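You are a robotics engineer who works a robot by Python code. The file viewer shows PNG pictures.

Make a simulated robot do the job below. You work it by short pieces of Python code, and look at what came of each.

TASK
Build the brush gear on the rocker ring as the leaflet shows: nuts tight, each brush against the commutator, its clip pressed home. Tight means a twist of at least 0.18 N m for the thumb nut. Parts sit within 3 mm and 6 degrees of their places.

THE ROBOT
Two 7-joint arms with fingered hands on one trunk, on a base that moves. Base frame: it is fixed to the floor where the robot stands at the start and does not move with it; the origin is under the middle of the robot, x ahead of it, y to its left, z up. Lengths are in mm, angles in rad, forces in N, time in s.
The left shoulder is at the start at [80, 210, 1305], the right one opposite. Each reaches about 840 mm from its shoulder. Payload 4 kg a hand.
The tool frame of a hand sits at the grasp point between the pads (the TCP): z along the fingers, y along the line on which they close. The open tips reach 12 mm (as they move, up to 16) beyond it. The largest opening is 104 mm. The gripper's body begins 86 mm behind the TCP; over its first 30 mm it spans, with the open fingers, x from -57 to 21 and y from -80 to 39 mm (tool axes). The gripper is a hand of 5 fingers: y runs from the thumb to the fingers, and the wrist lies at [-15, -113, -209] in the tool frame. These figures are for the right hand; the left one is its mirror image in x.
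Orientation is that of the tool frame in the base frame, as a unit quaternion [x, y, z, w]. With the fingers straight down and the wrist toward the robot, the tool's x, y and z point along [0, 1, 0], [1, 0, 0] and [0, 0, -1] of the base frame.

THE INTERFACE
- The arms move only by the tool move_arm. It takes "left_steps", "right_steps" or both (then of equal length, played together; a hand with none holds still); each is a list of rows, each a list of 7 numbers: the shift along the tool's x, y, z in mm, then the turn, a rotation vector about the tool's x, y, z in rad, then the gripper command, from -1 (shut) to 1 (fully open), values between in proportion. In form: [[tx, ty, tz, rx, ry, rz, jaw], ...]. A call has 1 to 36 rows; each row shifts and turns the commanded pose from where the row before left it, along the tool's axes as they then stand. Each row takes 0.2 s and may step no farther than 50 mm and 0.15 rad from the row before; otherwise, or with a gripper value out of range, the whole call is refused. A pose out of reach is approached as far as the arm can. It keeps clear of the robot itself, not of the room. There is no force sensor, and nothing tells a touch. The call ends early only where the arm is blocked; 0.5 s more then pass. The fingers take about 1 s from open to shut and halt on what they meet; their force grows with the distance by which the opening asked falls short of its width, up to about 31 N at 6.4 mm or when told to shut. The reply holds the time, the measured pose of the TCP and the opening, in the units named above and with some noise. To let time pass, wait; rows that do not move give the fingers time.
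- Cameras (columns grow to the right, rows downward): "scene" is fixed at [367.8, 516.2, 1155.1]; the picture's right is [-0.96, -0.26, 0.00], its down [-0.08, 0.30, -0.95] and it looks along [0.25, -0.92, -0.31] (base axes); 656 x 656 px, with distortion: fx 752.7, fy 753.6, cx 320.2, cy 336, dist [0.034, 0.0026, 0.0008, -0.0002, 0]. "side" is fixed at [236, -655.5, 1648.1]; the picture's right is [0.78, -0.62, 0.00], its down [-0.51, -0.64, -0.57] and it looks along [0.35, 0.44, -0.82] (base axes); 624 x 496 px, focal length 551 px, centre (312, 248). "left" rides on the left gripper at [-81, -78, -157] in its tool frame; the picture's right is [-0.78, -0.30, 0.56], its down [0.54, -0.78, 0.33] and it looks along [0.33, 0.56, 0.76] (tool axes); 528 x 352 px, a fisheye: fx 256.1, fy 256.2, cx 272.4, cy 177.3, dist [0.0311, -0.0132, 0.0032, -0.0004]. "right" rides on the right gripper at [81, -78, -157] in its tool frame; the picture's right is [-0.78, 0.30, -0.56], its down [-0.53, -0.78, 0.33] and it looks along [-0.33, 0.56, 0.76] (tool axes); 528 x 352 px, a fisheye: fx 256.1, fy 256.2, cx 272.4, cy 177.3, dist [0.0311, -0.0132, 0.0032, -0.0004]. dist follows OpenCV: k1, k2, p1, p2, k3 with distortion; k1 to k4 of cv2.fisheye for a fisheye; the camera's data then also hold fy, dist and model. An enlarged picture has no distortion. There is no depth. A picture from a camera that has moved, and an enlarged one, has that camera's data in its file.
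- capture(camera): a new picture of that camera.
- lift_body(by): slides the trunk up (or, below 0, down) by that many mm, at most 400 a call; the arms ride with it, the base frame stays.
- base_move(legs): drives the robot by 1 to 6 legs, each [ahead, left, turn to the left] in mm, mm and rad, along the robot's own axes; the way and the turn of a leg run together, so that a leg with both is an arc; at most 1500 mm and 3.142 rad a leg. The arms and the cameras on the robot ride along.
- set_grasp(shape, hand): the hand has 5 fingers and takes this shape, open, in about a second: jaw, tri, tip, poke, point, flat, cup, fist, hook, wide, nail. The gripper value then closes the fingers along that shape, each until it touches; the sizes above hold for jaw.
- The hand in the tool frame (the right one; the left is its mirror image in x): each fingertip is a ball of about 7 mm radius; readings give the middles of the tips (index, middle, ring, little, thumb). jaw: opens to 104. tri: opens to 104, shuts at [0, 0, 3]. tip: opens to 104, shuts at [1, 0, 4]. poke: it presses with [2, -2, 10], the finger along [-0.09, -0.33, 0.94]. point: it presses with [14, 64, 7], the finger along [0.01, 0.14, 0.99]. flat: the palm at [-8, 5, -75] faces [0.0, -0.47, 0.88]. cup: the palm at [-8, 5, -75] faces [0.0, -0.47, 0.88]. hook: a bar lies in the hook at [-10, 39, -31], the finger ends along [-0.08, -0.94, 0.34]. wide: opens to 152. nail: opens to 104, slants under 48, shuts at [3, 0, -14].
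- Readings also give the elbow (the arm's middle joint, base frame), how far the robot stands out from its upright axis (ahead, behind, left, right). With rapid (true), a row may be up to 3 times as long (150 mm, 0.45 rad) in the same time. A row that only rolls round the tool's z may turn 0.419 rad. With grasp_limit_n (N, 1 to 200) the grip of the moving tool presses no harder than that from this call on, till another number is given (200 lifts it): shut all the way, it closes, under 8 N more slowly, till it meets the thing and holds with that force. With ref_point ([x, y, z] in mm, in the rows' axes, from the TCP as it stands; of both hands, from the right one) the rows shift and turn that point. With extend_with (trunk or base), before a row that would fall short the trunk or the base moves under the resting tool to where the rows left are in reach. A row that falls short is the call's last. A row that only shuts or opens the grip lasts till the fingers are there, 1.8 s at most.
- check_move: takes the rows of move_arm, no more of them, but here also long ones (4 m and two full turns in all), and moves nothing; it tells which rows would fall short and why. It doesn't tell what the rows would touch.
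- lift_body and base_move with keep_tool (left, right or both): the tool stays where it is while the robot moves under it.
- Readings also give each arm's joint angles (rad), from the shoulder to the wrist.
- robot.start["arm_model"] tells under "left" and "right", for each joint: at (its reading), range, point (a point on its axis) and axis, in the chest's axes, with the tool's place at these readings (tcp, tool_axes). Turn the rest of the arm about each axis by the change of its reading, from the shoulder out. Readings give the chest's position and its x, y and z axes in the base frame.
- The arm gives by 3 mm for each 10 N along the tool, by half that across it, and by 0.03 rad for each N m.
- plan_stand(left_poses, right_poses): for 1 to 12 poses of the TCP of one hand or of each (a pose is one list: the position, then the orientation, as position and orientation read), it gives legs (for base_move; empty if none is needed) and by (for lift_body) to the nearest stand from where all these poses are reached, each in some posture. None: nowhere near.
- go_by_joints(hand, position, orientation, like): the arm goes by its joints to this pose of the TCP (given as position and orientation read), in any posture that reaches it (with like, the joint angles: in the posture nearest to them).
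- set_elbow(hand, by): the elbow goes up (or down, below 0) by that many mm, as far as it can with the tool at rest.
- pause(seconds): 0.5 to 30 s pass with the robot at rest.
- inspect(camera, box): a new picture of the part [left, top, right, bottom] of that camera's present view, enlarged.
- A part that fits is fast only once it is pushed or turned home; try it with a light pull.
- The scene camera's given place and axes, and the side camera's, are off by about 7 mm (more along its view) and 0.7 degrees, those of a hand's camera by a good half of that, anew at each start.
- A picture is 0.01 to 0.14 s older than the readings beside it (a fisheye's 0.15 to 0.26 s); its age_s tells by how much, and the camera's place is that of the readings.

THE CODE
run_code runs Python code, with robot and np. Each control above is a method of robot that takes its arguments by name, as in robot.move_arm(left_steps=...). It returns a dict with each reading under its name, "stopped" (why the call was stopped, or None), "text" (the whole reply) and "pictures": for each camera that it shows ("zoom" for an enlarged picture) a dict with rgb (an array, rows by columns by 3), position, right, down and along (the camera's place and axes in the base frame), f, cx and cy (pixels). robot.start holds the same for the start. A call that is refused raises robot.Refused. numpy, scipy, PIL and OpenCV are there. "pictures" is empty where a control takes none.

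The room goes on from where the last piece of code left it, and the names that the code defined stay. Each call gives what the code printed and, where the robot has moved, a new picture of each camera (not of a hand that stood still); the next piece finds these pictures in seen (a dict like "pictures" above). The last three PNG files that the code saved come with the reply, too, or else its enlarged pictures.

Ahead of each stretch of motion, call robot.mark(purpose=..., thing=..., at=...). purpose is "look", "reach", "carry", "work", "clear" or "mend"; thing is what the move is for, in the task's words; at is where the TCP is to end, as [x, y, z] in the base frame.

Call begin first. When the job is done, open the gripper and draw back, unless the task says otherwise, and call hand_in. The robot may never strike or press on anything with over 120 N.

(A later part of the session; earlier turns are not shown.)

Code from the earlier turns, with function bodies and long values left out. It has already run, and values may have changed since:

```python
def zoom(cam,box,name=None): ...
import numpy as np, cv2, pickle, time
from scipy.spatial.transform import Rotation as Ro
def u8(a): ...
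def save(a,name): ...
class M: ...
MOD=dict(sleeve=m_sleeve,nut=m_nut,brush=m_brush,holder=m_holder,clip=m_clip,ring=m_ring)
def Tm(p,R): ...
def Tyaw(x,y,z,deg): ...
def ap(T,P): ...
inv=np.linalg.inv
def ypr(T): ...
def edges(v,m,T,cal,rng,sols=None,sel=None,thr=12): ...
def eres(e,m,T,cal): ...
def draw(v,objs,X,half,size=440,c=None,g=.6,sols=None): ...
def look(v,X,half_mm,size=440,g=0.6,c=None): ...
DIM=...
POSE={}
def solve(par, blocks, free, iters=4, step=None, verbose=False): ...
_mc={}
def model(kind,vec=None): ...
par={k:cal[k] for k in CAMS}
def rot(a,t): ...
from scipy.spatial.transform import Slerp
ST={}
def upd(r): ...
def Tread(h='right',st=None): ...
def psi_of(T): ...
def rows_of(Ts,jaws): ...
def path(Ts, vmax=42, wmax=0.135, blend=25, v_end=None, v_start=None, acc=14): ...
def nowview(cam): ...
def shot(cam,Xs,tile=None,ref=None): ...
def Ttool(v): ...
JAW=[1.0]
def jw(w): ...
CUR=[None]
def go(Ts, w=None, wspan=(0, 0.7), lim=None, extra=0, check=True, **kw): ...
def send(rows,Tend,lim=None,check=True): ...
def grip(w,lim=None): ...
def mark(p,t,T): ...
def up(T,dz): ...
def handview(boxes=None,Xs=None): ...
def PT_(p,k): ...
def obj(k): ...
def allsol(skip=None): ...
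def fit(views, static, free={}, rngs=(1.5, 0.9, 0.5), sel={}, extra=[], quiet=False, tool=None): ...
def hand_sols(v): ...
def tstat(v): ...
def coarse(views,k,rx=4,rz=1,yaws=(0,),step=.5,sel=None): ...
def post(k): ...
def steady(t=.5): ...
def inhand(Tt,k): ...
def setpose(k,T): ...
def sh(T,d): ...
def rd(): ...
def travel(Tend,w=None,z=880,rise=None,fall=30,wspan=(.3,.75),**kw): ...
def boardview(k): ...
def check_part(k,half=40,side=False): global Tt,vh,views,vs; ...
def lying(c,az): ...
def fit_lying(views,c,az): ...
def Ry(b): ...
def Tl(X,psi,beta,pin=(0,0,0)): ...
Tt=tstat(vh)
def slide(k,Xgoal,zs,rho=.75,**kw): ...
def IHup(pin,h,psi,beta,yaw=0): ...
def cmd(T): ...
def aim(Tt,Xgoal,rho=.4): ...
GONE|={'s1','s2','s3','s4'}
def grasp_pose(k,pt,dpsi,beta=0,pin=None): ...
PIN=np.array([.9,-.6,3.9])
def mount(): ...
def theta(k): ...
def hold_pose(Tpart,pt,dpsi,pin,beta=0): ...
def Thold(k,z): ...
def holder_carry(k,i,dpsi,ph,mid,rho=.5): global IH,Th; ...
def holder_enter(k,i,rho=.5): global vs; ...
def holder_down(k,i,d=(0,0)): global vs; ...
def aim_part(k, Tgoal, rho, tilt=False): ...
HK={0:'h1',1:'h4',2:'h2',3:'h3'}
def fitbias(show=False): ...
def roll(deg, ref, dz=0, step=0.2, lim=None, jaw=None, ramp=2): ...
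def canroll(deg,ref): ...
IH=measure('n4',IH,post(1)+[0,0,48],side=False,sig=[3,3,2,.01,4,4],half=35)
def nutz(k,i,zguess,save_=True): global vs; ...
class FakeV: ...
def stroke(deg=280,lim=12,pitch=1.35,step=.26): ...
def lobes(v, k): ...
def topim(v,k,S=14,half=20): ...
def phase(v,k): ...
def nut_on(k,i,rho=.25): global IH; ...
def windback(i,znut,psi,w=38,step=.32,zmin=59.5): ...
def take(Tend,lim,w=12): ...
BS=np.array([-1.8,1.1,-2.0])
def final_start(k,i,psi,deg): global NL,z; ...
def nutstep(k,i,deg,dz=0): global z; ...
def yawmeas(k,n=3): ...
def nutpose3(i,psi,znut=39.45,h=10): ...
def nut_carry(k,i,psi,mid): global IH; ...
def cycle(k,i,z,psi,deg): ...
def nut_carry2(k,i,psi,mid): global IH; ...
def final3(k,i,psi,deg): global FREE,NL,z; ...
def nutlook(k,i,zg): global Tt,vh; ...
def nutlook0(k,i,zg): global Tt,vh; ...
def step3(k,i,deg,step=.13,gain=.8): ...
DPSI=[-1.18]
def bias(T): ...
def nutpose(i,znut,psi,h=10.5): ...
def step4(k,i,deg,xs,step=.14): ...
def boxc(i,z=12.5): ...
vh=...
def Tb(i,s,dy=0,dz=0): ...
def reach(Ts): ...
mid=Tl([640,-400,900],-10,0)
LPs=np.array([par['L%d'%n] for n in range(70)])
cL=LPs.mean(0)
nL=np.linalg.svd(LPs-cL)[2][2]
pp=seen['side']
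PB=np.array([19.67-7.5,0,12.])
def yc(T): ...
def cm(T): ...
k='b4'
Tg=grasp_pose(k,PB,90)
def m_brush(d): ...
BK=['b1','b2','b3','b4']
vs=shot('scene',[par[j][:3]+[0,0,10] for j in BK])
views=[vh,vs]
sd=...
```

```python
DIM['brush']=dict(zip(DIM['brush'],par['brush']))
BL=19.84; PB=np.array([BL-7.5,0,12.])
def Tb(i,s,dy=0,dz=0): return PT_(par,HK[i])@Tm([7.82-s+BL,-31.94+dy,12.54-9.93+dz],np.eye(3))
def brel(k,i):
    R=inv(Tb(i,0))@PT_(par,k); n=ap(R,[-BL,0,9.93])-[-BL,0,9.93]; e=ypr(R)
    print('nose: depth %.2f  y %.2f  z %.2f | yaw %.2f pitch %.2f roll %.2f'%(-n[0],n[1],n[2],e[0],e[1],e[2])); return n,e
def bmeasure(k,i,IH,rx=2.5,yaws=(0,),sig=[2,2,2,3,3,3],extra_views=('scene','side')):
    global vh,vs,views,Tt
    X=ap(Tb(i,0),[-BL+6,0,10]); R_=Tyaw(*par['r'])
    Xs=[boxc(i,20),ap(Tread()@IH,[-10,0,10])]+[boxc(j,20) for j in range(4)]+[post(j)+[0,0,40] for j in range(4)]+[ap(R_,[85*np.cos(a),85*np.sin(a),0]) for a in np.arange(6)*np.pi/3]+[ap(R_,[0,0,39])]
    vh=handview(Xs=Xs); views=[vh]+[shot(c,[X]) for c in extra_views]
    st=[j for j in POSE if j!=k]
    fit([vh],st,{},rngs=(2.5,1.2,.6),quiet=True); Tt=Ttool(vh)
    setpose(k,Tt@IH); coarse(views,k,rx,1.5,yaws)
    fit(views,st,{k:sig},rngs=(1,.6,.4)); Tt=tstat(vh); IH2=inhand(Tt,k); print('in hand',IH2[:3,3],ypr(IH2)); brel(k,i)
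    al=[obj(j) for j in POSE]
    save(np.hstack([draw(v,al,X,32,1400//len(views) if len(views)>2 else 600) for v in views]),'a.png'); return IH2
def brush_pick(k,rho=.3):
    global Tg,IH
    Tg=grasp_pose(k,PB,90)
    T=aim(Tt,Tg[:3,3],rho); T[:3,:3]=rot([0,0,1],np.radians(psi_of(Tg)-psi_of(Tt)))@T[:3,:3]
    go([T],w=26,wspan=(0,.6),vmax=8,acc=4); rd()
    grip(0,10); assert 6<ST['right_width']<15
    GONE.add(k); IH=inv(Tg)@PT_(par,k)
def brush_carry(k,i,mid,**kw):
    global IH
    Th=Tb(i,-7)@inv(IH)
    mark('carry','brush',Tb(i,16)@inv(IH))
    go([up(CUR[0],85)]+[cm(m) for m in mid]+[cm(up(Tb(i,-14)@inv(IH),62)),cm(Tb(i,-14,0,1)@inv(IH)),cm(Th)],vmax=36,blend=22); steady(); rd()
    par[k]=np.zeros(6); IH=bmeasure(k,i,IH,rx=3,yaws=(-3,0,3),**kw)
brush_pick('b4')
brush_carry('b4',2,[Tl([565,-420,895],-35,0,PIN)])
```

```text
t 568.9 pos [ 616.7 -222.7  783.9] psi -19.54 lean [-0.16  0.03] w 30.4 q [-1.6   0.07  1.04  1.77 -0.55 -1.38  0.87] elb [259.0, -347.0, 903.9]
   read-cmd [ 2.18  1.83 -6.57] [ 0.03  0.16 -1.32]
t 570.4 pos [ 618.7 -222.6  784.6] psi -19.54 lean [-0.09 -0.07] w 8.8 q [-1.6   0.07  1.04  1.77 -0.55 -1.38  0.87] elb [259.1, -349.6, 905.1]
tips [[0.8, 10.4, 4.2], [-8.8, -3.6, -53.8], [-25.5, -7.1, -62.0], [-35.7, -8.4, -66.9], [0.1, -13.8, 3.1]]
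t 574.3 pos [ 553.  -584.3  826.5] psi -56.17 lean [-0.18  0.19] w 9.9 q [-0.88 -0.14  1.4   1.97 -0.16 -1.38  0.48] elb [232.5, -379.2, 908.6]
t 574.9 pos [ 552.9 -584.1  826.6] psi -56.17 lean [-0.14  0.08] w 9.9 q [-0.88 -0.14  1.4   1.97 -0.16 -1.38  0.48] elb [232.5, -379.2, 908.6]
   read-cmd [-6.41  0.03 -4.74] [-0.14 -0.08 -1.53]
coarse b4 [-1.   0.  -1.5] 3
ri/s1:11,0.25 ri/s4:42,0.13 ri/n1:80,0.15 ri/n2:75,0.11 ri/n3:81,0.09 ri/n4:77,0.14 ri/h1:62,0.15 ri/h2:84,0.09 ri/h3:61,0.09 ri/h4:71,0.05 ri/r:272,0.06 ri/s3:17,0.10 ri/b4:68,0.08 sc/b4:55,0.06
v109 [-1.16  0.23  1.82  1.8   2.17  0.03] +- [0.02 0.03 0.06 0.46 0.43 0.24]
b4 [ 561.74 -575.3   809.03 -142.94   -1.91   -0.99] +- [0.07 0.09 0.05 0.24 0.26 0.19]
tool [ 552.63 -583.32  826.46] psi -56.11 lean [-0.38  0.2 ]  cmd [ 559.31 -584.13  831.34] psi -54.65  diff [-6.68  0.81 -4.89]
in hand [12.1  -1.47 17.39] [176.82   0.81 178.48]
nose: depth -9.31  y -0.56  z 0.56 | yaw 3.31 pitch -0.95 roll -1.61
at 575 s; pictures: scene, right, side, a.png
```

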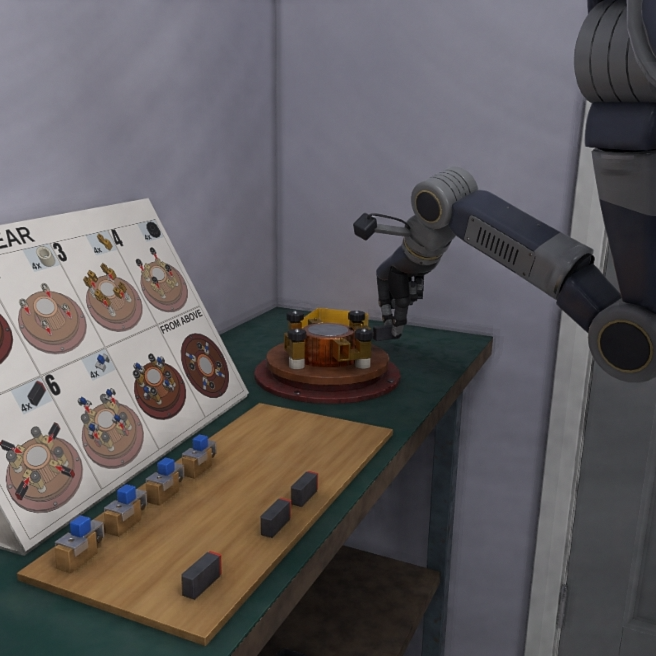

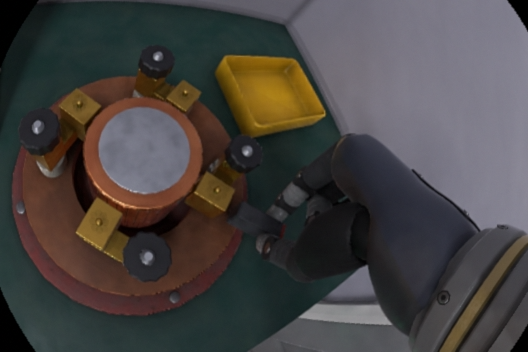

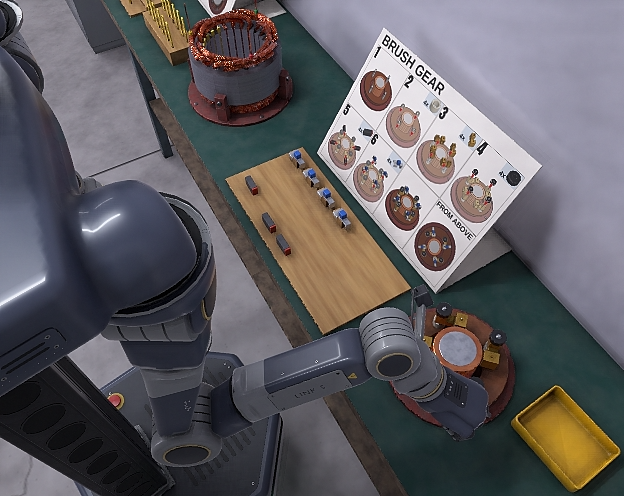

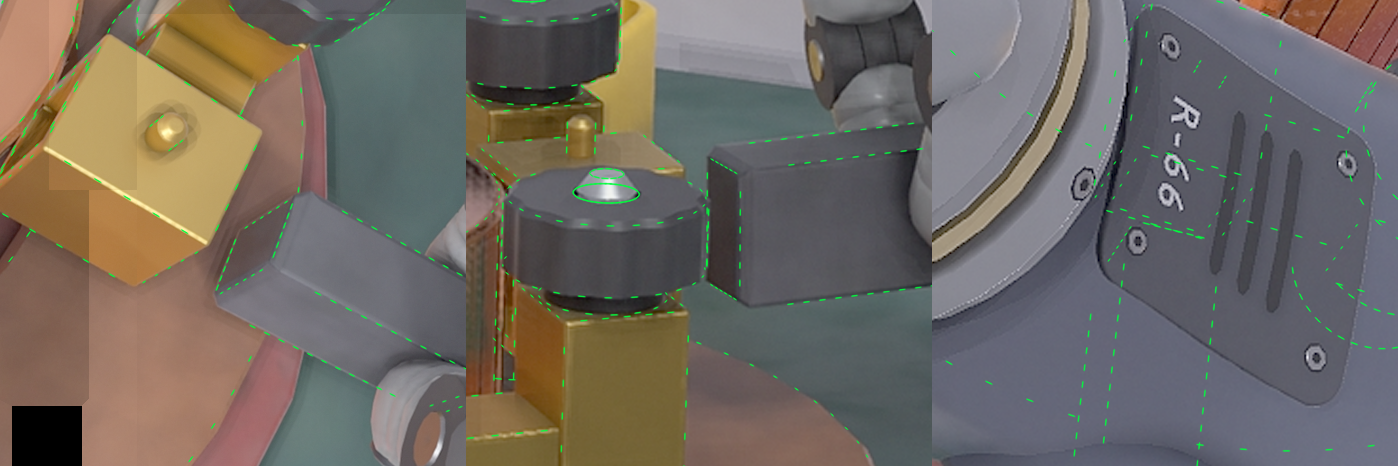

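```python
BS[:]=[-3.2,-1.3,-5.7]
k,i='b4',2
go([aim_part(k,Tb(i,-1.8),.5,tilt=True)],vmax=4,acc=3); steady()
IH=bmeasure(k,i,IH,rx=1.5,extra_views=('scene',))
```

```text
t 575.5 pos [ 557.8 -579.1  824.8] psi -59.52 lean [ 1.51 -0.3 ] w 9.9 q [-0.84 -0.15  1.31  1.97 -0.21 -1.37  0.61] elb [230.1, -382.7, 908.4]
t 576.0 pos [ 557.9 -579.   824.9] psi -59.38 lean [ 1.51 -0.3 ] w 9.9 q [-0.84 -0.15  1.31  1.97 -0.21 -1.37  0.61] elb [230.1, -382.7, 908.4]
coarse b4 [0.5 0.  0. ] 0
ri/s1:13,0.31 ri/s2:7,0.15 ri/s4:41,0.14 ri/n1:80,0.15 ri/n2:77,0.15 ri/n3:83,0.09 ri/n4:80,0.15 ri/h1:56,0.18 ri/h2:84,0.10 ri/h3:62,0.10 ri/h4:80,0.06 ri/r:276,0.06 ri/s3:19,0.10 ri/b4:48,0.08 sc/b4:31,0.06
v110 [-0.1   1.24 -0.06  0.93  3.66 -1.27] +- [0.02 0.03 0.06 0.45 0.46 0.24]
b4 [ 568.73 -571.41  807.98 -149.47   -0.41   -0.06] +- [0.11 0.11 0.06 0.41 0.28 0.31]
tool [ 557.91 -578.61  825.14] psi -59.43 lean [ 1.28 -0.22]  cmd [ 564.45 -579.31  830.67] psi -57.96  diff [-6.54  0.71 -5.53]
in hand [12.68 -0.94 17.36] [-179.95    1.05  178.75]
nose: depth -1.52  y 2.12  z -0.13 | yaw -3.23 pitch 0.02 roll -0.11
at 576 s; pictures: scene, right, side, a.png
```

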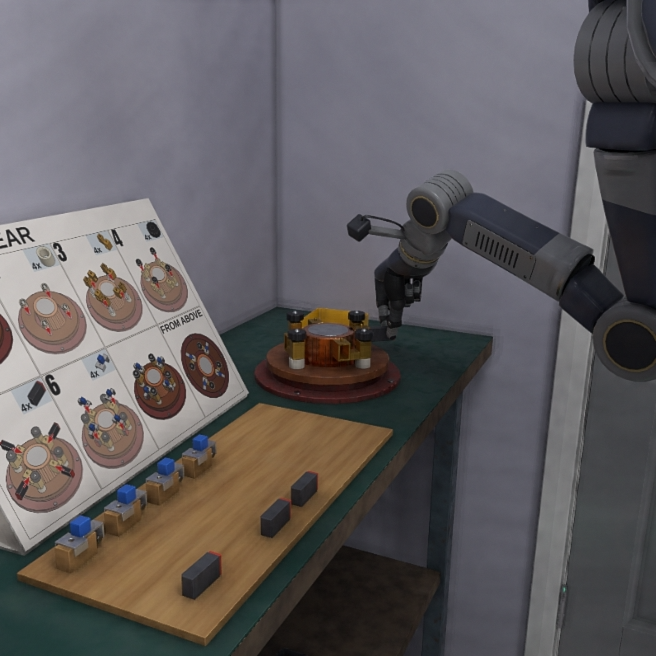

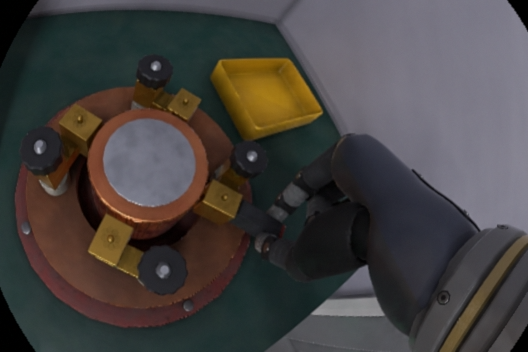

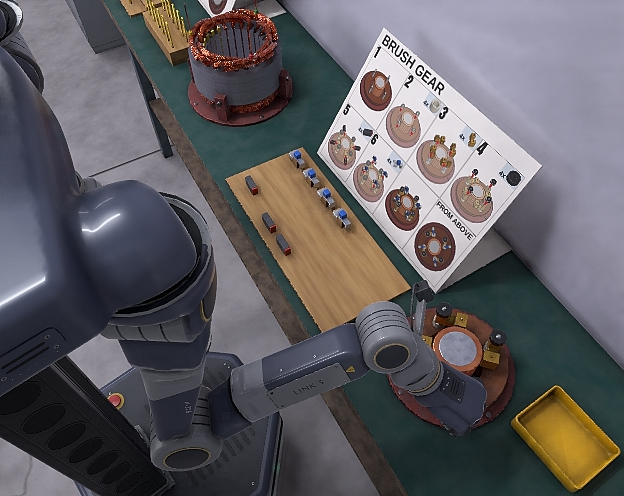

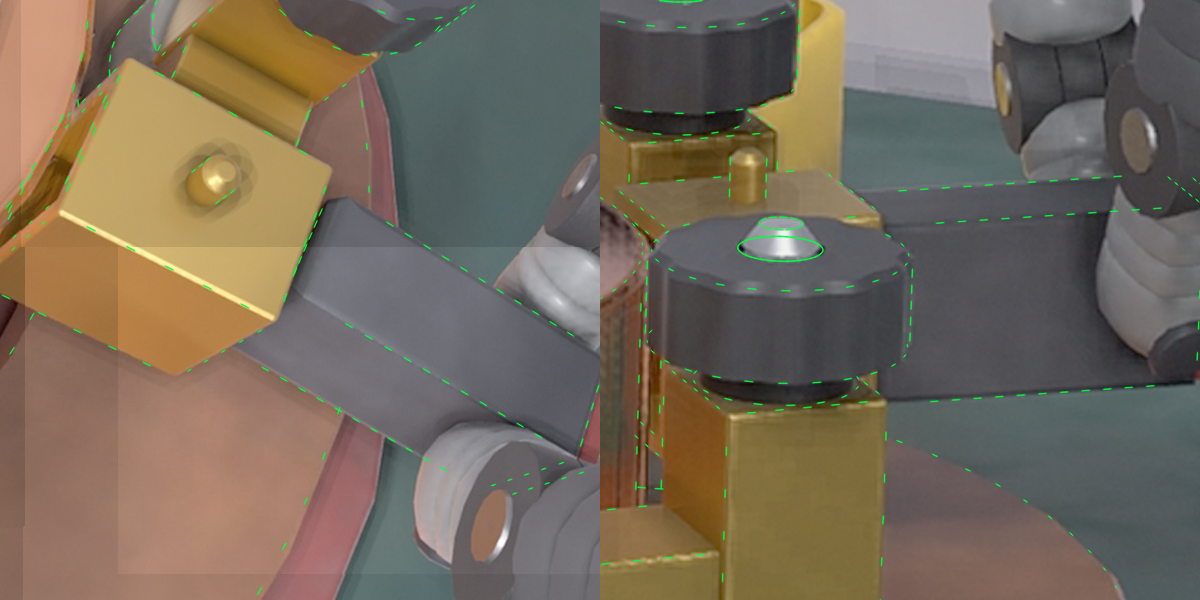

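```python
go([aim_part(k,Tb(i,-1.2),.6,tilt=False)],vmax=4,acc=3); steady()
IH=bmeasure(k,i,IH,rx=1.5,yaws=(-3,-1.5,0,1.5,3),extra_views=('scene',)); print(ST['right_fingertips'])
```

```text
t 576.6 pos [ 558.2 -578.8  824. ] psi -56.40 lean [ 1.26 -0.22] w 9.9 q [-0.83 -0.18  1.3   1.97 -0.15 -1.35  0.57] elb [220.6, -390.0, 910.6]
t 577.1 pos [ 558.4 -578.7  824. ] psi -56.40 lean [ 1.23 -0.11] w 9.9 q [-0.83 -0.18  1.3   1.97 -0.15 -1.35  0.57] elb [220.6, -390.0, 910.6]
coarse b4 [0. 0. 0.] 0
ri/s1:12,0.31 ri/s2:7,0.15 ri/s4:41,0.11 ri/n1:81,0.15 ri/n2:75,0.14 ri/n3:81,0.11 ri/n4:81,0.15 ri/h1:59,0.15 ri/h2:84,0.10 ri/h3:61,0.09 ri/h4:75,0.09 ri/r:268,0.08 ri/s3:18,0.10 ri/b4:47,0.04 sc/b4:31,0.05
v111 [-0.27 -0.41  0.27  2.49  2.61 -0.34] +- [0.02 0.03 0.06 0.44 0.45 0.24]
b4 [ 568.27 -570.71  807.26 -146.98   -0.45    0.02] +- [0.1  0.1  0.06 0.37 0.26 0.29]
tool [ 557.99 -578.43  824.39] psi -56.37 lean [ 1.25 -0.15]  cmd [ 564.55 -579.37  830.88] psi -54.74  diff [-6.56  0.95 -6.49]
in hand [12.54 -0.98 17.33] [-179.39    0.94  178.75]
nose: depth -1.49  y 0.42  z -0.84 | yaw -0.73 pitch 0.09 roll -0.15
[[0.9, 11.2, 3.0], [-8.6, -1.6, -58.0], [-25.0, -3.6, -65.1], [-36.9, -5.6, -69.6], [1.0, -12.9, 3.0]]
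at 577 s; pictures: scene, right, side, a.png
```

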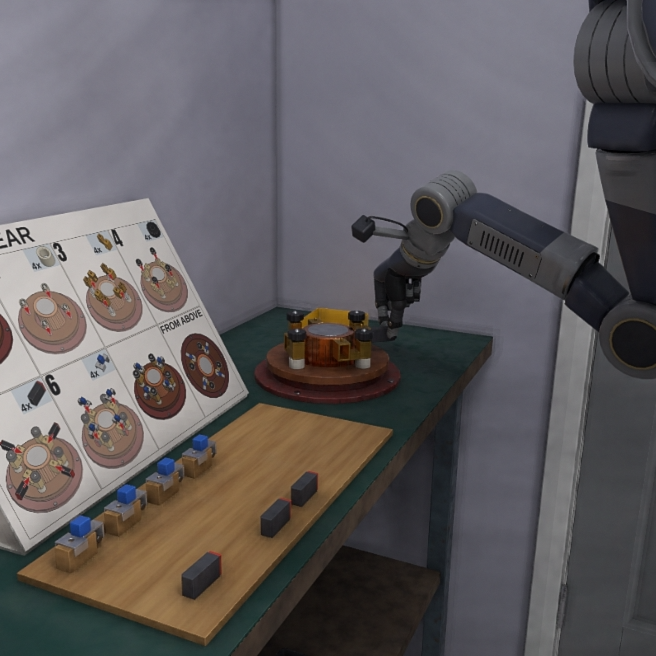

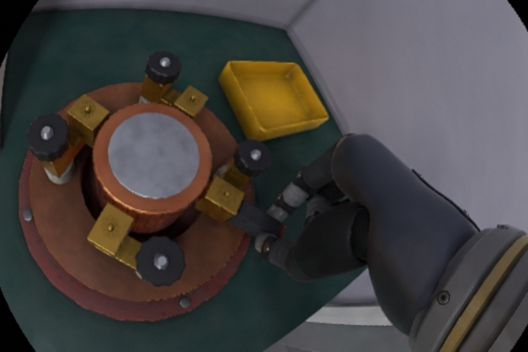

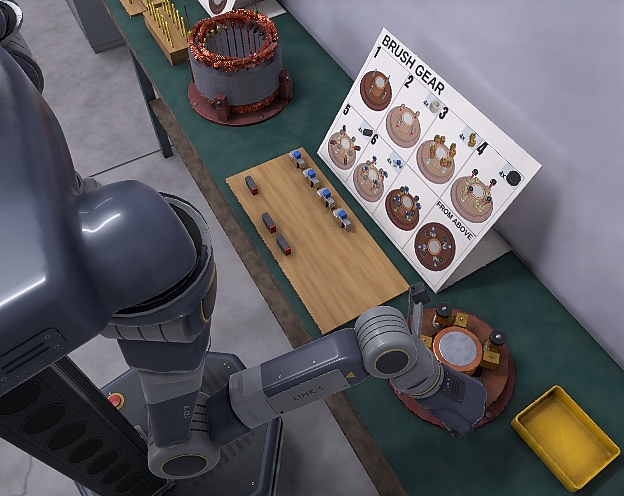

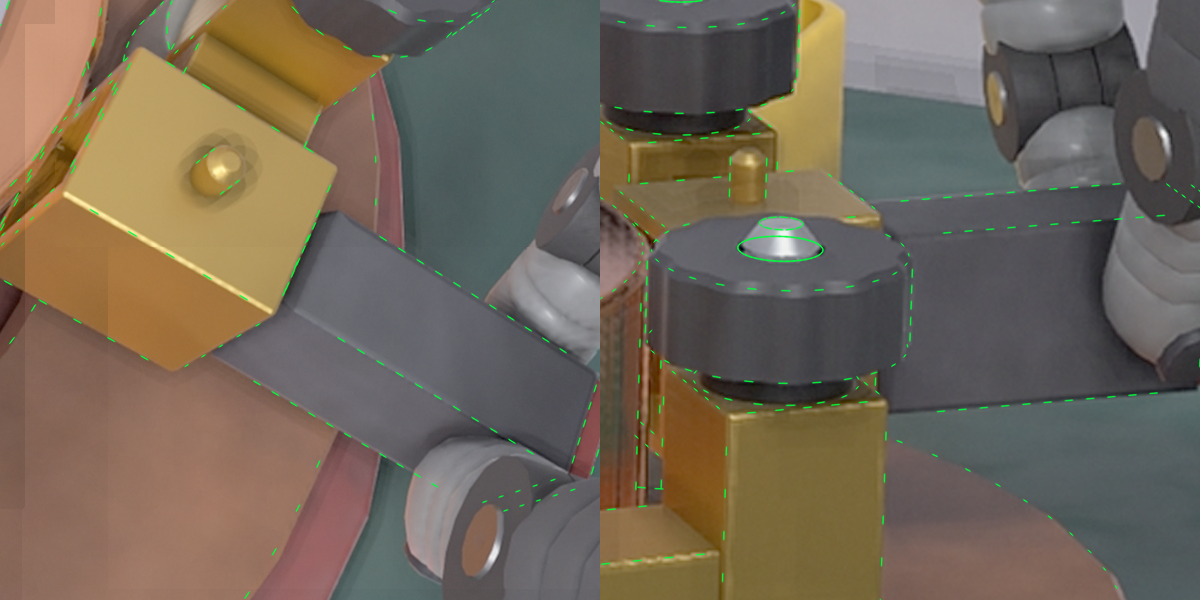

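```python
def brush_in(k,i,rho=.55,smax=None):
    global IH
    s=smax or (7.82+IH[0,3]+BL-.9-23.8)
    go([aim_part(k,Tb(i,-.7),rho),aim_part(k,Tb(i,3),rho),aim_part(k,Tb(i,s),rho)],vmax=3,acc=1.5,blend=.5,v_start=1,v_end=1); steady(); rd()
    IH=bmeasure(k,i,IH,rx=3,extra_views=('scene',)); print(s,ST['right_fingertips'])
brush_in(k,i)
```

```text
t 578.7 pos [ 572.4 -569.3  825.3] psi -55.57 lean [ 1.29 -0.68] w 9.8 q [-0.89 -0.09  1.36  1.96 -0.23 -1.34  0.52] elb [241.2, -366.8, 906.6]
t 579.2 pos [ 572.2 -569.5  825.4] psi -55.57 lean [ 1.43 -0.76] w 9.8 q [-0.89 -0.09  1.36  1.96 -0.23 -1.34  0.52] elb [241.2, -366.8, 906.6]
   read-cmd [-6.35  0.66 -5.97] [-0.21  0.05 -1.57]
coarse b4 [ 0.  -0.5  0. ] 0
ri/s1:19,0.20 ri/s2:10,0.25 ri/s4:42,0.14 ri/n1:78,0.16 ri/n2:79,0.10 ri/n3:80,0.09 ri/n4:76,0.14 ri/h1:59,0.15 ri/h2:74,0.10 ri/h3:59,0.10 ri/h4:74,0.09 ri/r:279,0.09 ri/s3:20,0.07 ri/b4:29,0.04 sc/b4:17,0.03
v112 [ 0.33  1.19 -0.19  2.53  1.12  0.14] +- [0.02 0.02 0.05 0.44 0.47 0.24]
b4 [ 582.45 -561.38  808.3  -144.65   -0.15   -0.37] +- [0.17 0.19 0.11 0.89 0.38 0.88]
tool [ 572.59 -569.18  825.46] psi -55.57 lean [ 1.3  -0.59]  cmd [ 578.55 -570.16  831.37] psi -54.00  diff [-5.96  0.99 -5.92]
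in hand [12.32 -1.22 17.3 ] [179.07   1.08 178.61]
nose: depth 15.54  y -0.32  z 0.08 | yaw 1.60 pitch -0.31 roll 0.15
15.503138332764582 [[0.9, 11.2, 3.0], [-8.6, -1.6, -58.0], [-25.0, -3.6, -65.1], [-36.9, -5.6, -69.6], [1.0, -12.9, 3.0]]
at 579 s; pictures: scene, right, side, a.png
```

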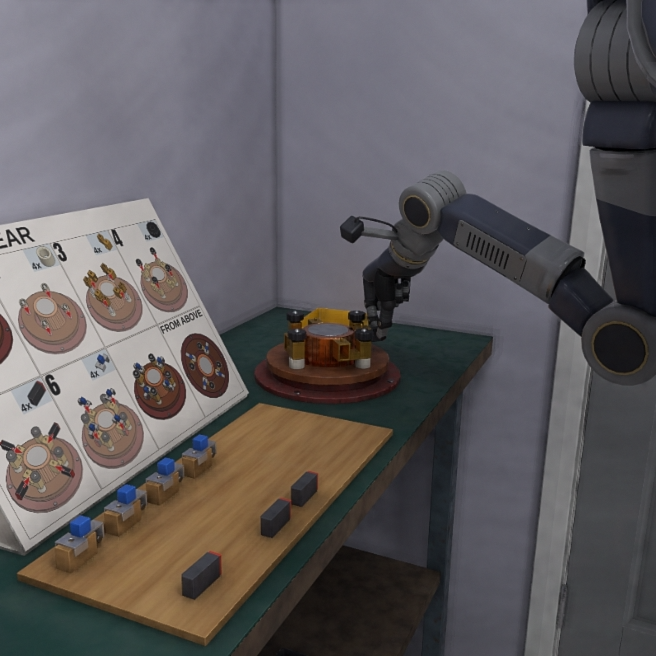

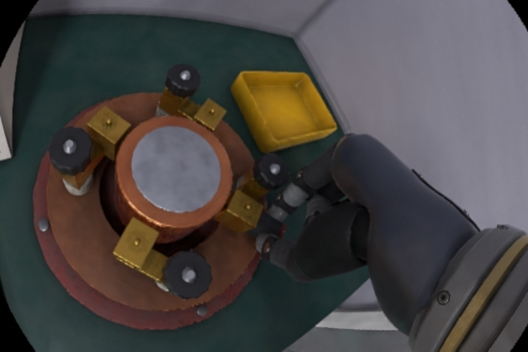

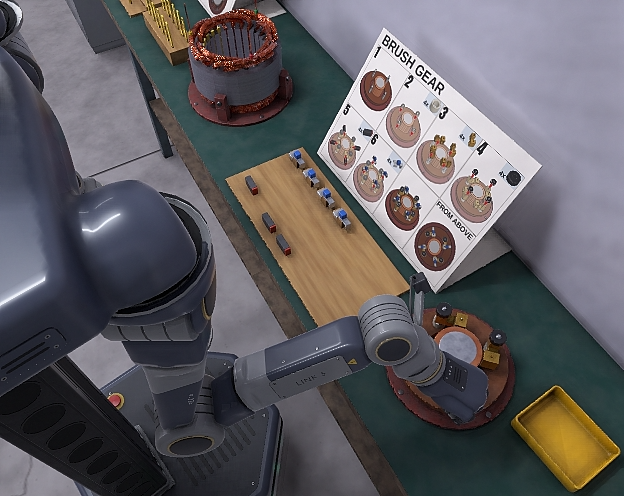

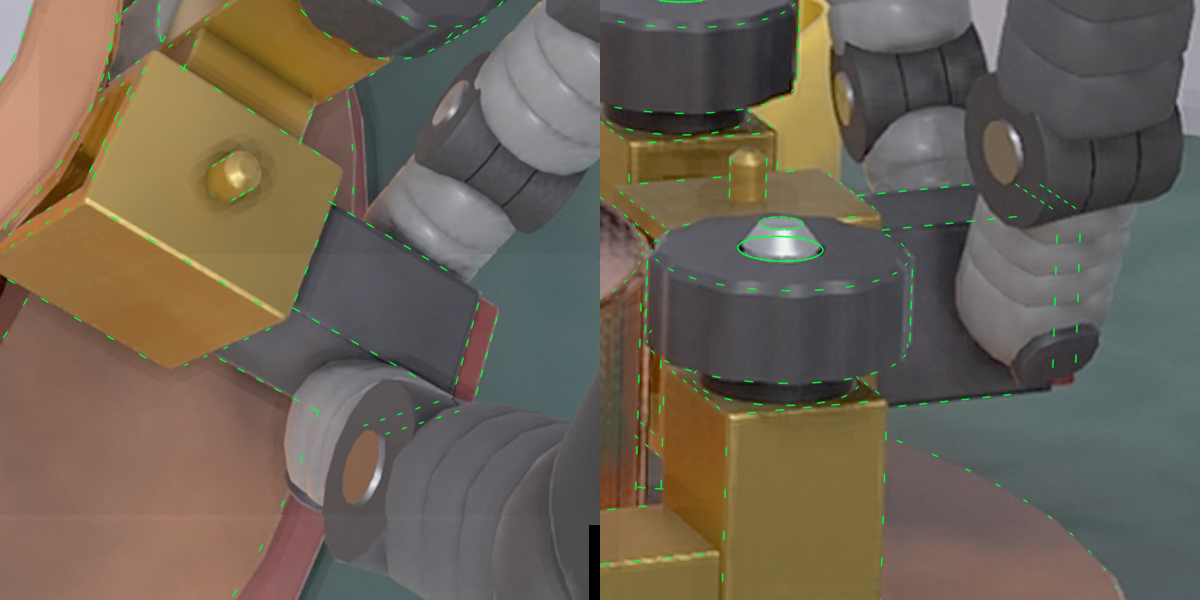

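```python
def shome(i):
    p=ap(Tb(i,0),[-BL,0,10]); return np.linalg.norm(p[:2]-par['r'][:2])-38.77
def tippose(i,x,z=9.2):  # fingertips on the brush axis, x behind the holder's mouth
    return hold_pose(Tb(i,0),[-BL+x,0,z],90,[.6,-.8,3.6])
def aimT(T,rho):
    d=Tt[:3,3]-CUR[0][:3,3]; R=rot([0,0,1],np.radians(psi_of(T)-psi_of(Tt)))@CUR[0][:3,:3]
    C=Tm(T[:3,3],R); C[:3,3]-=rho*d+(1-rho)*bias(C); return C
def bfit(k,i,s0,extra_views=('scene',),rx=2.5):
    global IH
    IH=bmeasure(k,i,inv(Tread())@Tb(i,s0,0,-.5),rx=rx,extra_views=extra_views,sig=[2,2,1,1.5,1.5,1.5]); print('home depth',shome(i))
def brush_push(k,i,over=3.,rho=.5):
    s=-brel(k,i)[0][0]; xe=2*BL-s; sh_=shome(i)
    Tback=aimT(tippose(i,xe+10.5),rho); Tend=aimT(tippose(i,2*BL-sh_+6.8-over),rho)
    mark('work','brush',tippose(i,2*BL-sh_+6.8))
    P1=path([CUR[0],Tback],vmax=6,acc=3); P2=path([Tback,Tend],vmax=4,acc=2,v_end=.8)
    rows=[[0,0,0,0,0,0,jw(22)]]+rows_of(P1,[jw(22)]*(len(P1)-1))+[[0,0,0,0,0,0,jw(1.5)]]+rows_of(P2,[jw(1.5)]*(len(P2)-1))
    send(rows,Tend); steady(); rd(); print(ST['right_fingertips']); bfit(k,i,sh_)
brush_push(k,i)
```

```text
nose: depth 15.54  y -0.32  z 0.08 | yaw 1.60 pitch -0.31 roll 0.15
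t 584.0 pos [ 569.3 -572.9  820.1] psi -56.29 lean [ 1.21 -0.83] w 0.2 q [-0.89 -0.14  1.33  1.94 -0.22 -1.34  0.57] elb [234.6, -378.3, 907.8]
t 584.5 pos [ 569.3 -572.9  820.1] psi -56.29 lean [ 1.24 -0.94] w 0.2 q [-0.89 -0.14  1.33  1.94 -0.22 -1.34  0.57] elb [234.6, -378.3, 907.8]
   read-cmd [-9.08 -2.82 -6.63] [-0.38  0.23 -1.62]
[[4.1, 4.0, 4.0], [-7.4, -2.6, -58.5], [-26.4, -3.4, -65.6], [-37.2, -5.6, -71.2], [-1.0, -5.4, 2.1]]
coarse b4 [-0.5 -2.5  0. ] 0
ri/s1:18,0.20 ri/s2:11,0.20 ri/s4:41,0.16 ri/n1:79,0.15 ri/n2:77,0.10 ri/n3:79,0.09 ri/n4:78,0.14 ri/h1:57,0.15 ri/h2:72,0.11 ri/h3:57,0.10 ri/h4:73,0.10 ri/r:276,0.06 ri/s3:18,0.10 ri/b4:36,0.09 sc/b4:28,0.07
v113 [-0.12  0.97  0.33  2.24  2.31 -1.14] +- [0.02 0.02 0.05 0.43 0.46 0.24]
b4 [ 591.38 -555.63  808.09 -145.94   -1.07    1.35] +- [0.09 0.2  0.14 0.45 0.52 0.37]
tool [ 569.02 -571.96  820.22] psi -56.27 lean [ 1.05 -0.77]  cmd [ 578.38 -570.08  826.73] psi -54.68  diff [-9.36 -1.88 -6.51]
in hand [27.57 -1.43 12.32] [179.71  -0.91 177.71]
nose: depth 25.86  y 0.47  z 0.47 | yaw 0.30 pitch 1.41 roll -0.77
home depth 27.098441474252944
at 585 s; pictures: scene, right, side, a.png
```

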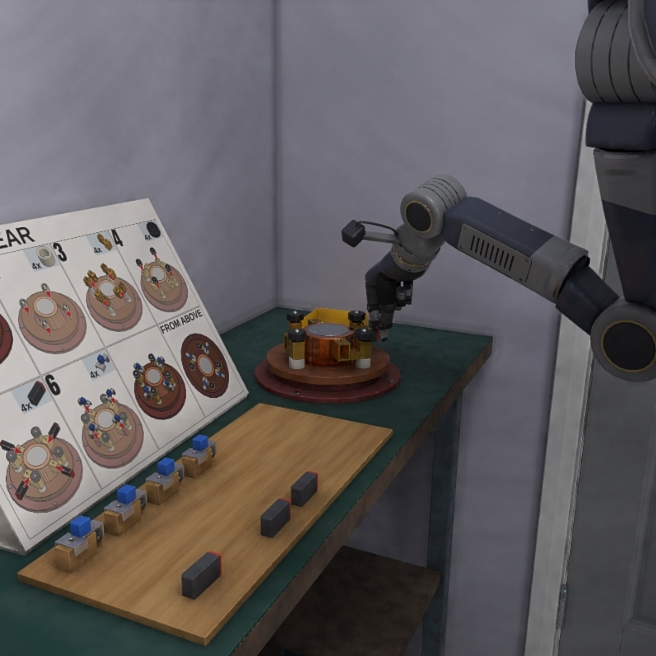

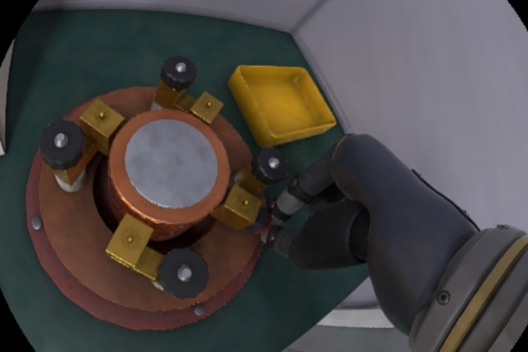

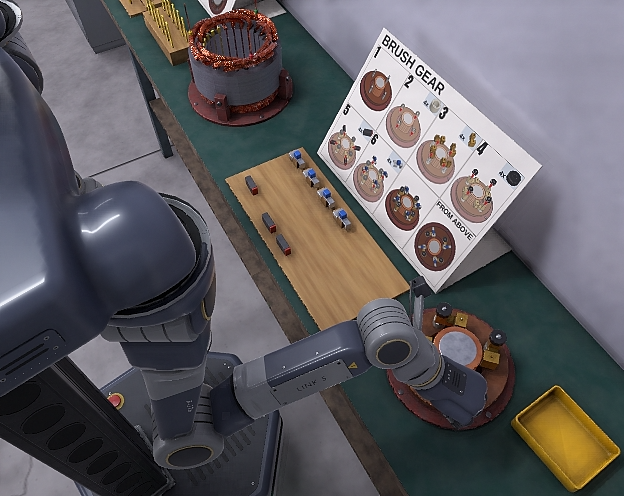

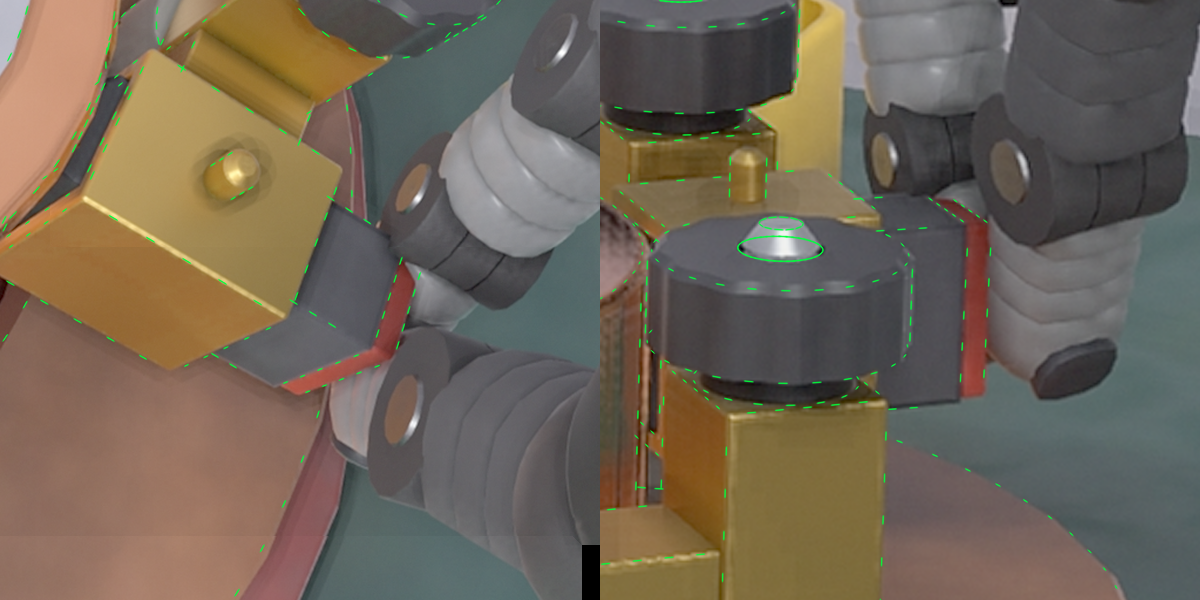

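```python
X=ap(PT_(par,k),[-BL,0,10]); print(np.linalg.norm(X[:2]-par['r'][:2]))
vs2=shot('scene',[X]); vd2=shot('side',[X])
save(np.hstack([u8(look(vh,X+[0,0,8],14,600,g=.45)[0]),u8(look(vs2,X,16,600,g=.45)[0])]),'a.png')
save(np.hstack([draw(vh,[obj(k),obj('r'),obj('h2')],X+[0,0,8],14,600,g=.45),draw(vs2,[obj(k),obj('r'),obj('h2')],X,16,600,g=.45)]),'b.png')
```

```text
40.04984635319671
at 585 s; pictures: a.png, b.png
```

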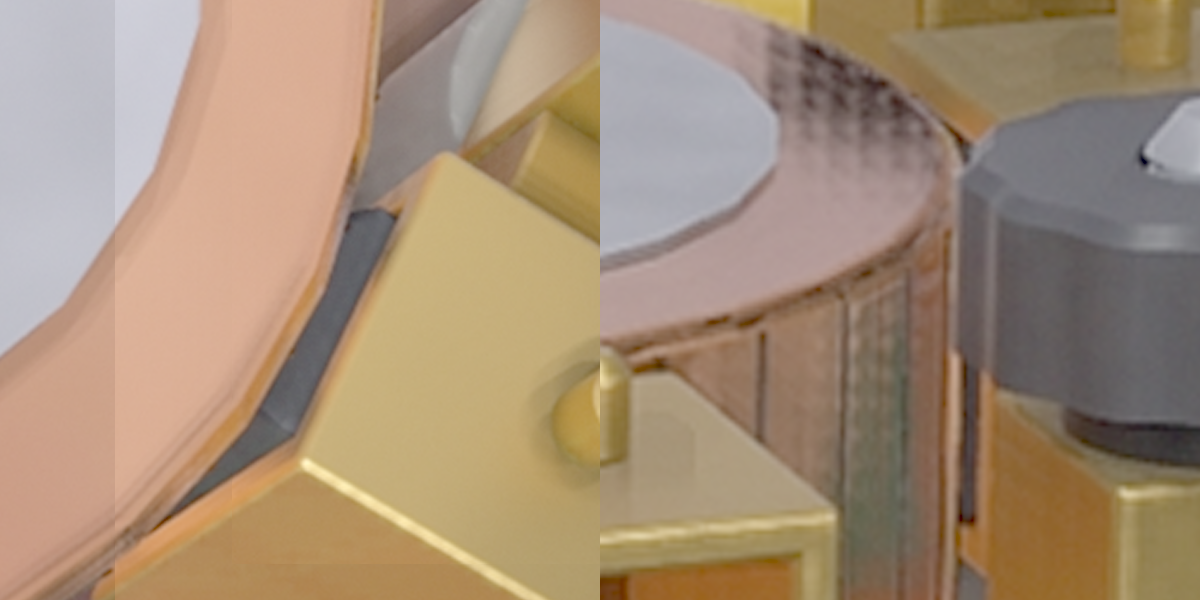

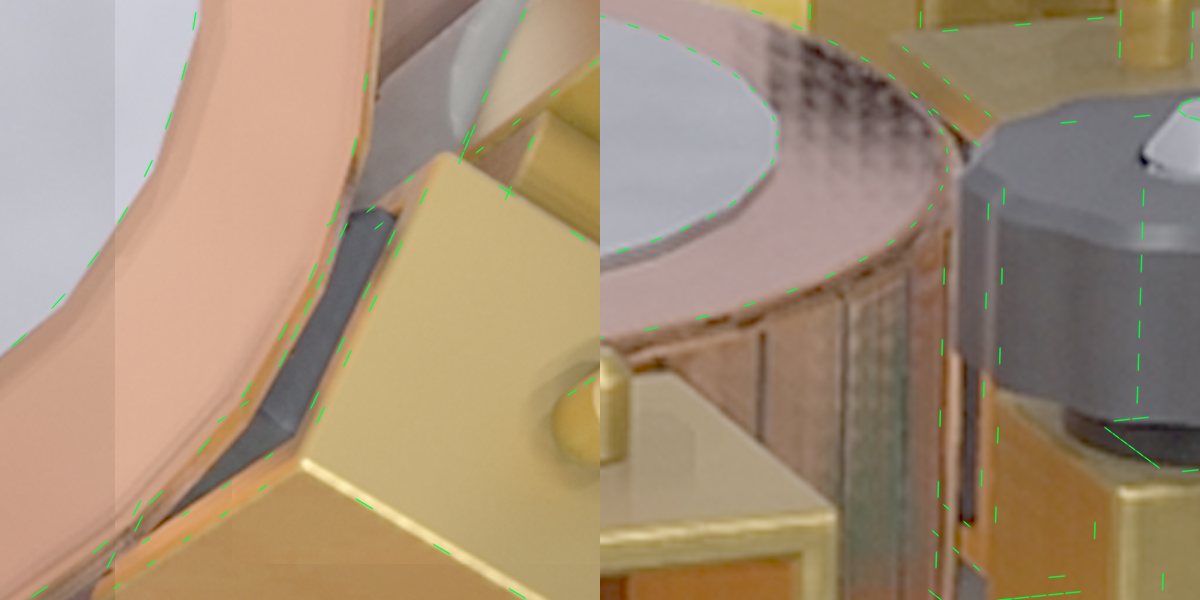

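```python
def shome(i):
    p=ap(Tb(i,0),[-BL,0,10]); return np.linalg.norm(p[:2]-par['r'][:2])-40.0
BI={2:'b4'}
def out(i,d): 
    return sh(CUR[0],d*PT_(par,HK[i])[:3,0])
def to_brush(k,i,mid,back=9):
    global Tg
    Tg=grasp_pose(k,PB,90)
    mark('reach','brush',Tg)
    go([out(i,back),up(out(i,back+2),62)]+[cm(m) for m in mid]+[cm(up(Tg,66)),cm(up(Tg,24))],w=28,wspan=(.25,.7),vmax=38,blend=(20))
    steady(); check_part(k)
BS[:]=[-3.0,-1.6,-6.0]
to_brush('b3',2,[Tl([555,-380,890],-32,0,PIN)])
```

```text
t 588.2 pos [ 559.  -161.7  806. ] psi -9.17 lean [-0.01 -0.16] w 29.3 q [-1.33  0.    0.46  1.88 -0.54 -1.52  0.95] elb [263.2, -372.5, 906.7]
t 588.7 pos [ 558.8 -162.9  805.4] psi -9.33 lean [ 0.07 -0.09] w 29.3 q [-1.33 -0.    0.46  1.88 -0.54 -1.52  0.96] elb [262.0, -373.9, 905.7]
ri/b1:75,0.04 ri/b2:67,0.05 ri/c1:91,0.06 ri/c2:110,0.06 ri/c3:104,0.05 ri/c4:100,0.06 ri/b3:77,0.01 sc/b3:77,0.03
v114 [-0.29 -0.22 -0.52  0.5   1.6  -0.88] +- [0.03 0.04 0.09 0.37 0.53 0.26]
b3 [ 563.2  -149.4   767.74  -99.17] +- [0.04 0.08 0.06 0.13]
tool [ 558.78 -162.41  805.89] psi -9.25 lean [-0.09 -0.15]  cmd [ 556.33 -163.99  813.66] psi -7.62  diff [ 2.45  1.58 -7.77]
   read-cmd [ 2.47  1.09 -8.26] [-0.09 -0.08 -1.72]
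moved [ 0.06  0.03 -0.02  0.04]
at 589 s; pictures: scene, right, side, a.png
```

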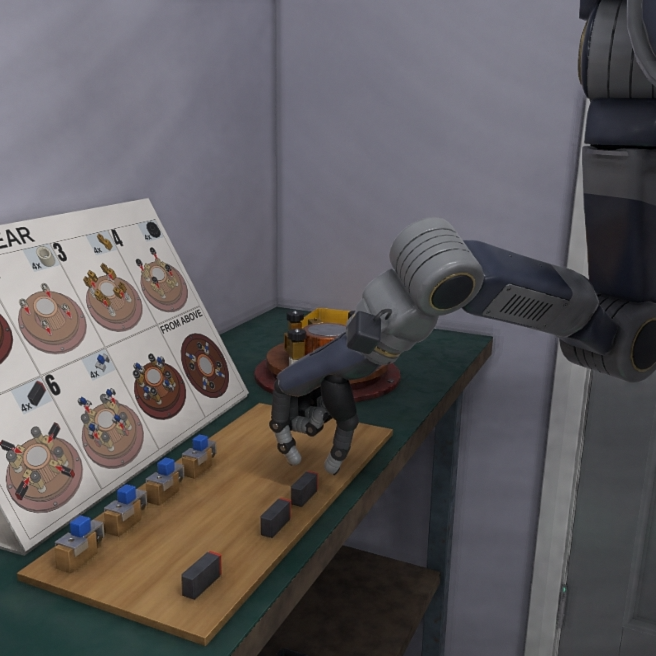

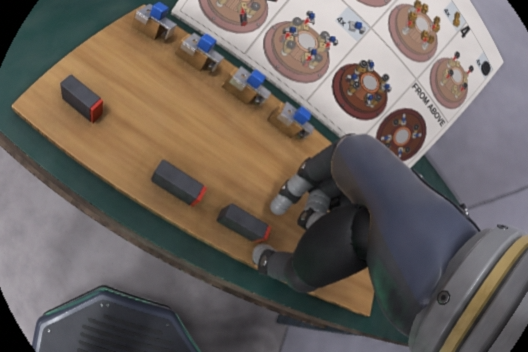

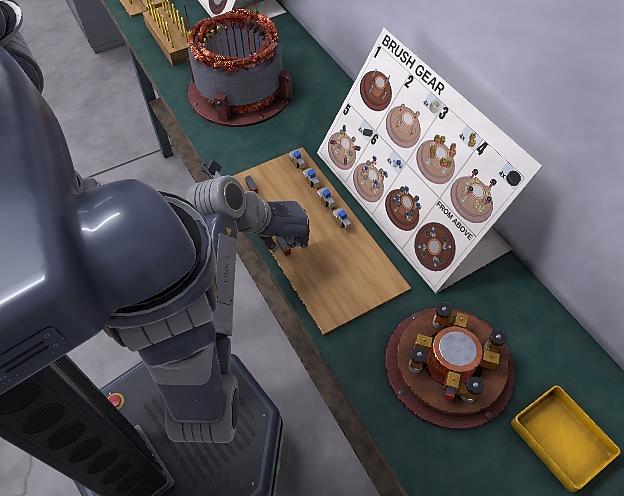

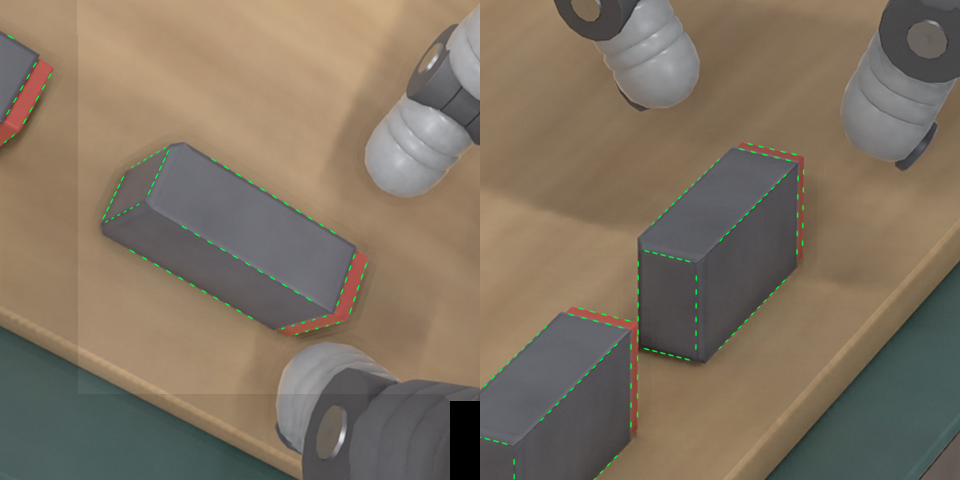

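```python
BS[:]=[-3.4,-0.6,-6.7]
def bias(T):
    X=T[:3,3]; return BS+np.array([.022*(X[1]+460),-.016*(X[0]-669),0])
k,i='b3',3
brush_pick(k,.35)
brush_carry(k,i,[Tl([640,-420,900],12,0,PIN)])
```

```text
t 589.9 pos [ 562.6 -161.7  784.6] psi -9.33 lean [-0.01 -0.16] w 27.4 q [-1.32 -0.02  0.46  1.82 -0.54 -1.46  0.99] elb [262.4, -376.4, 906.5]
   read-cmd [ 3.8   2.21 -6.12] [-0.16  0.01 -1.8 ]
t 591.2 pos [ 563.1 -161.2  784.2] psi -9.33 lean [ 0.07 -0.09] w 12.7 q [-1.32 -0.02  0.46  1.82 -0.54 -1.45  0.99] elb [262.4, -376.4, 906.5]
tips [[1.0, 10.3, 2.5], [-8.0, -3.4, -49.0], [-25.1, -7.1, -57.2], [-36.3, -7.5, -64.2], [-0.6, -10.7, 2.2]]
t 595.9 pos [ 701.4 -611.4  822.4] psi 34.31 lean [ 0.4  -0.47] w 11.5 q [ 0.37  0.82  0.84  1.04  0.07 -1.68 -1.61] elb [478.2, -420.0, 992.4]
t 596.4 pos [ 701.1 -611.   822.5] psi 34.31 lean [ 0.35 -0.57] w 11.5 q [ 0.37  0.82  0.84  1.04  0.07 -1.68 -1.6 ] elb [477.6, -417.7, 992.4]
   read-cmd [-6.85 -5.14 -8.58] [-0.11 -0.13 -1.79]
coarse b3 [ 1.5  0.  -1.5] 3
ri/s1:16,0.14 ri/s2:40,0.19 ri/s4:9,0.29 ri/n1:78,0.14 ri/n2:77,0.11 ri/n3:82,0.14 ri/n4:79,0.09 ri/h1:53,0.12 ri/h2:64,0.08 ri/h3:84,0.10 ri/h4:69,0.06 ri/b4:39,0.09 ri/r:270,0.06 ri/s3:9,0.13 ri/b3:67,0.05 sc/b3:26,0.04
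v115 [ 0.02  0.36 -0.37 -2.28  0.99 -2.74] +- [0.03 0.02 0.06 0.43 0.45 0.24]
b3 [ 694.3  -600.11  805.12  -52.81   -1.31   -2.44] +- [0.09 0.07 0.05 0.21 0.25 0.23]
tool [ 700.52 -609.98  823.07] psi 34.26 lean [ 0.36 -0.62]  cmd [ 707.95 -605.86  831.08] psi 36.09  diff [-7.43 -4.13 -8.01]
in hand [11.89  0.43 17.79] [177.05   1.72 178.78]
nose: depth -10.11  y -1.99  z -3.96 | yaw 2.72 pitch -1.95 roll -1.20
at 596 s; pictures: scene, right, side, a.png
```

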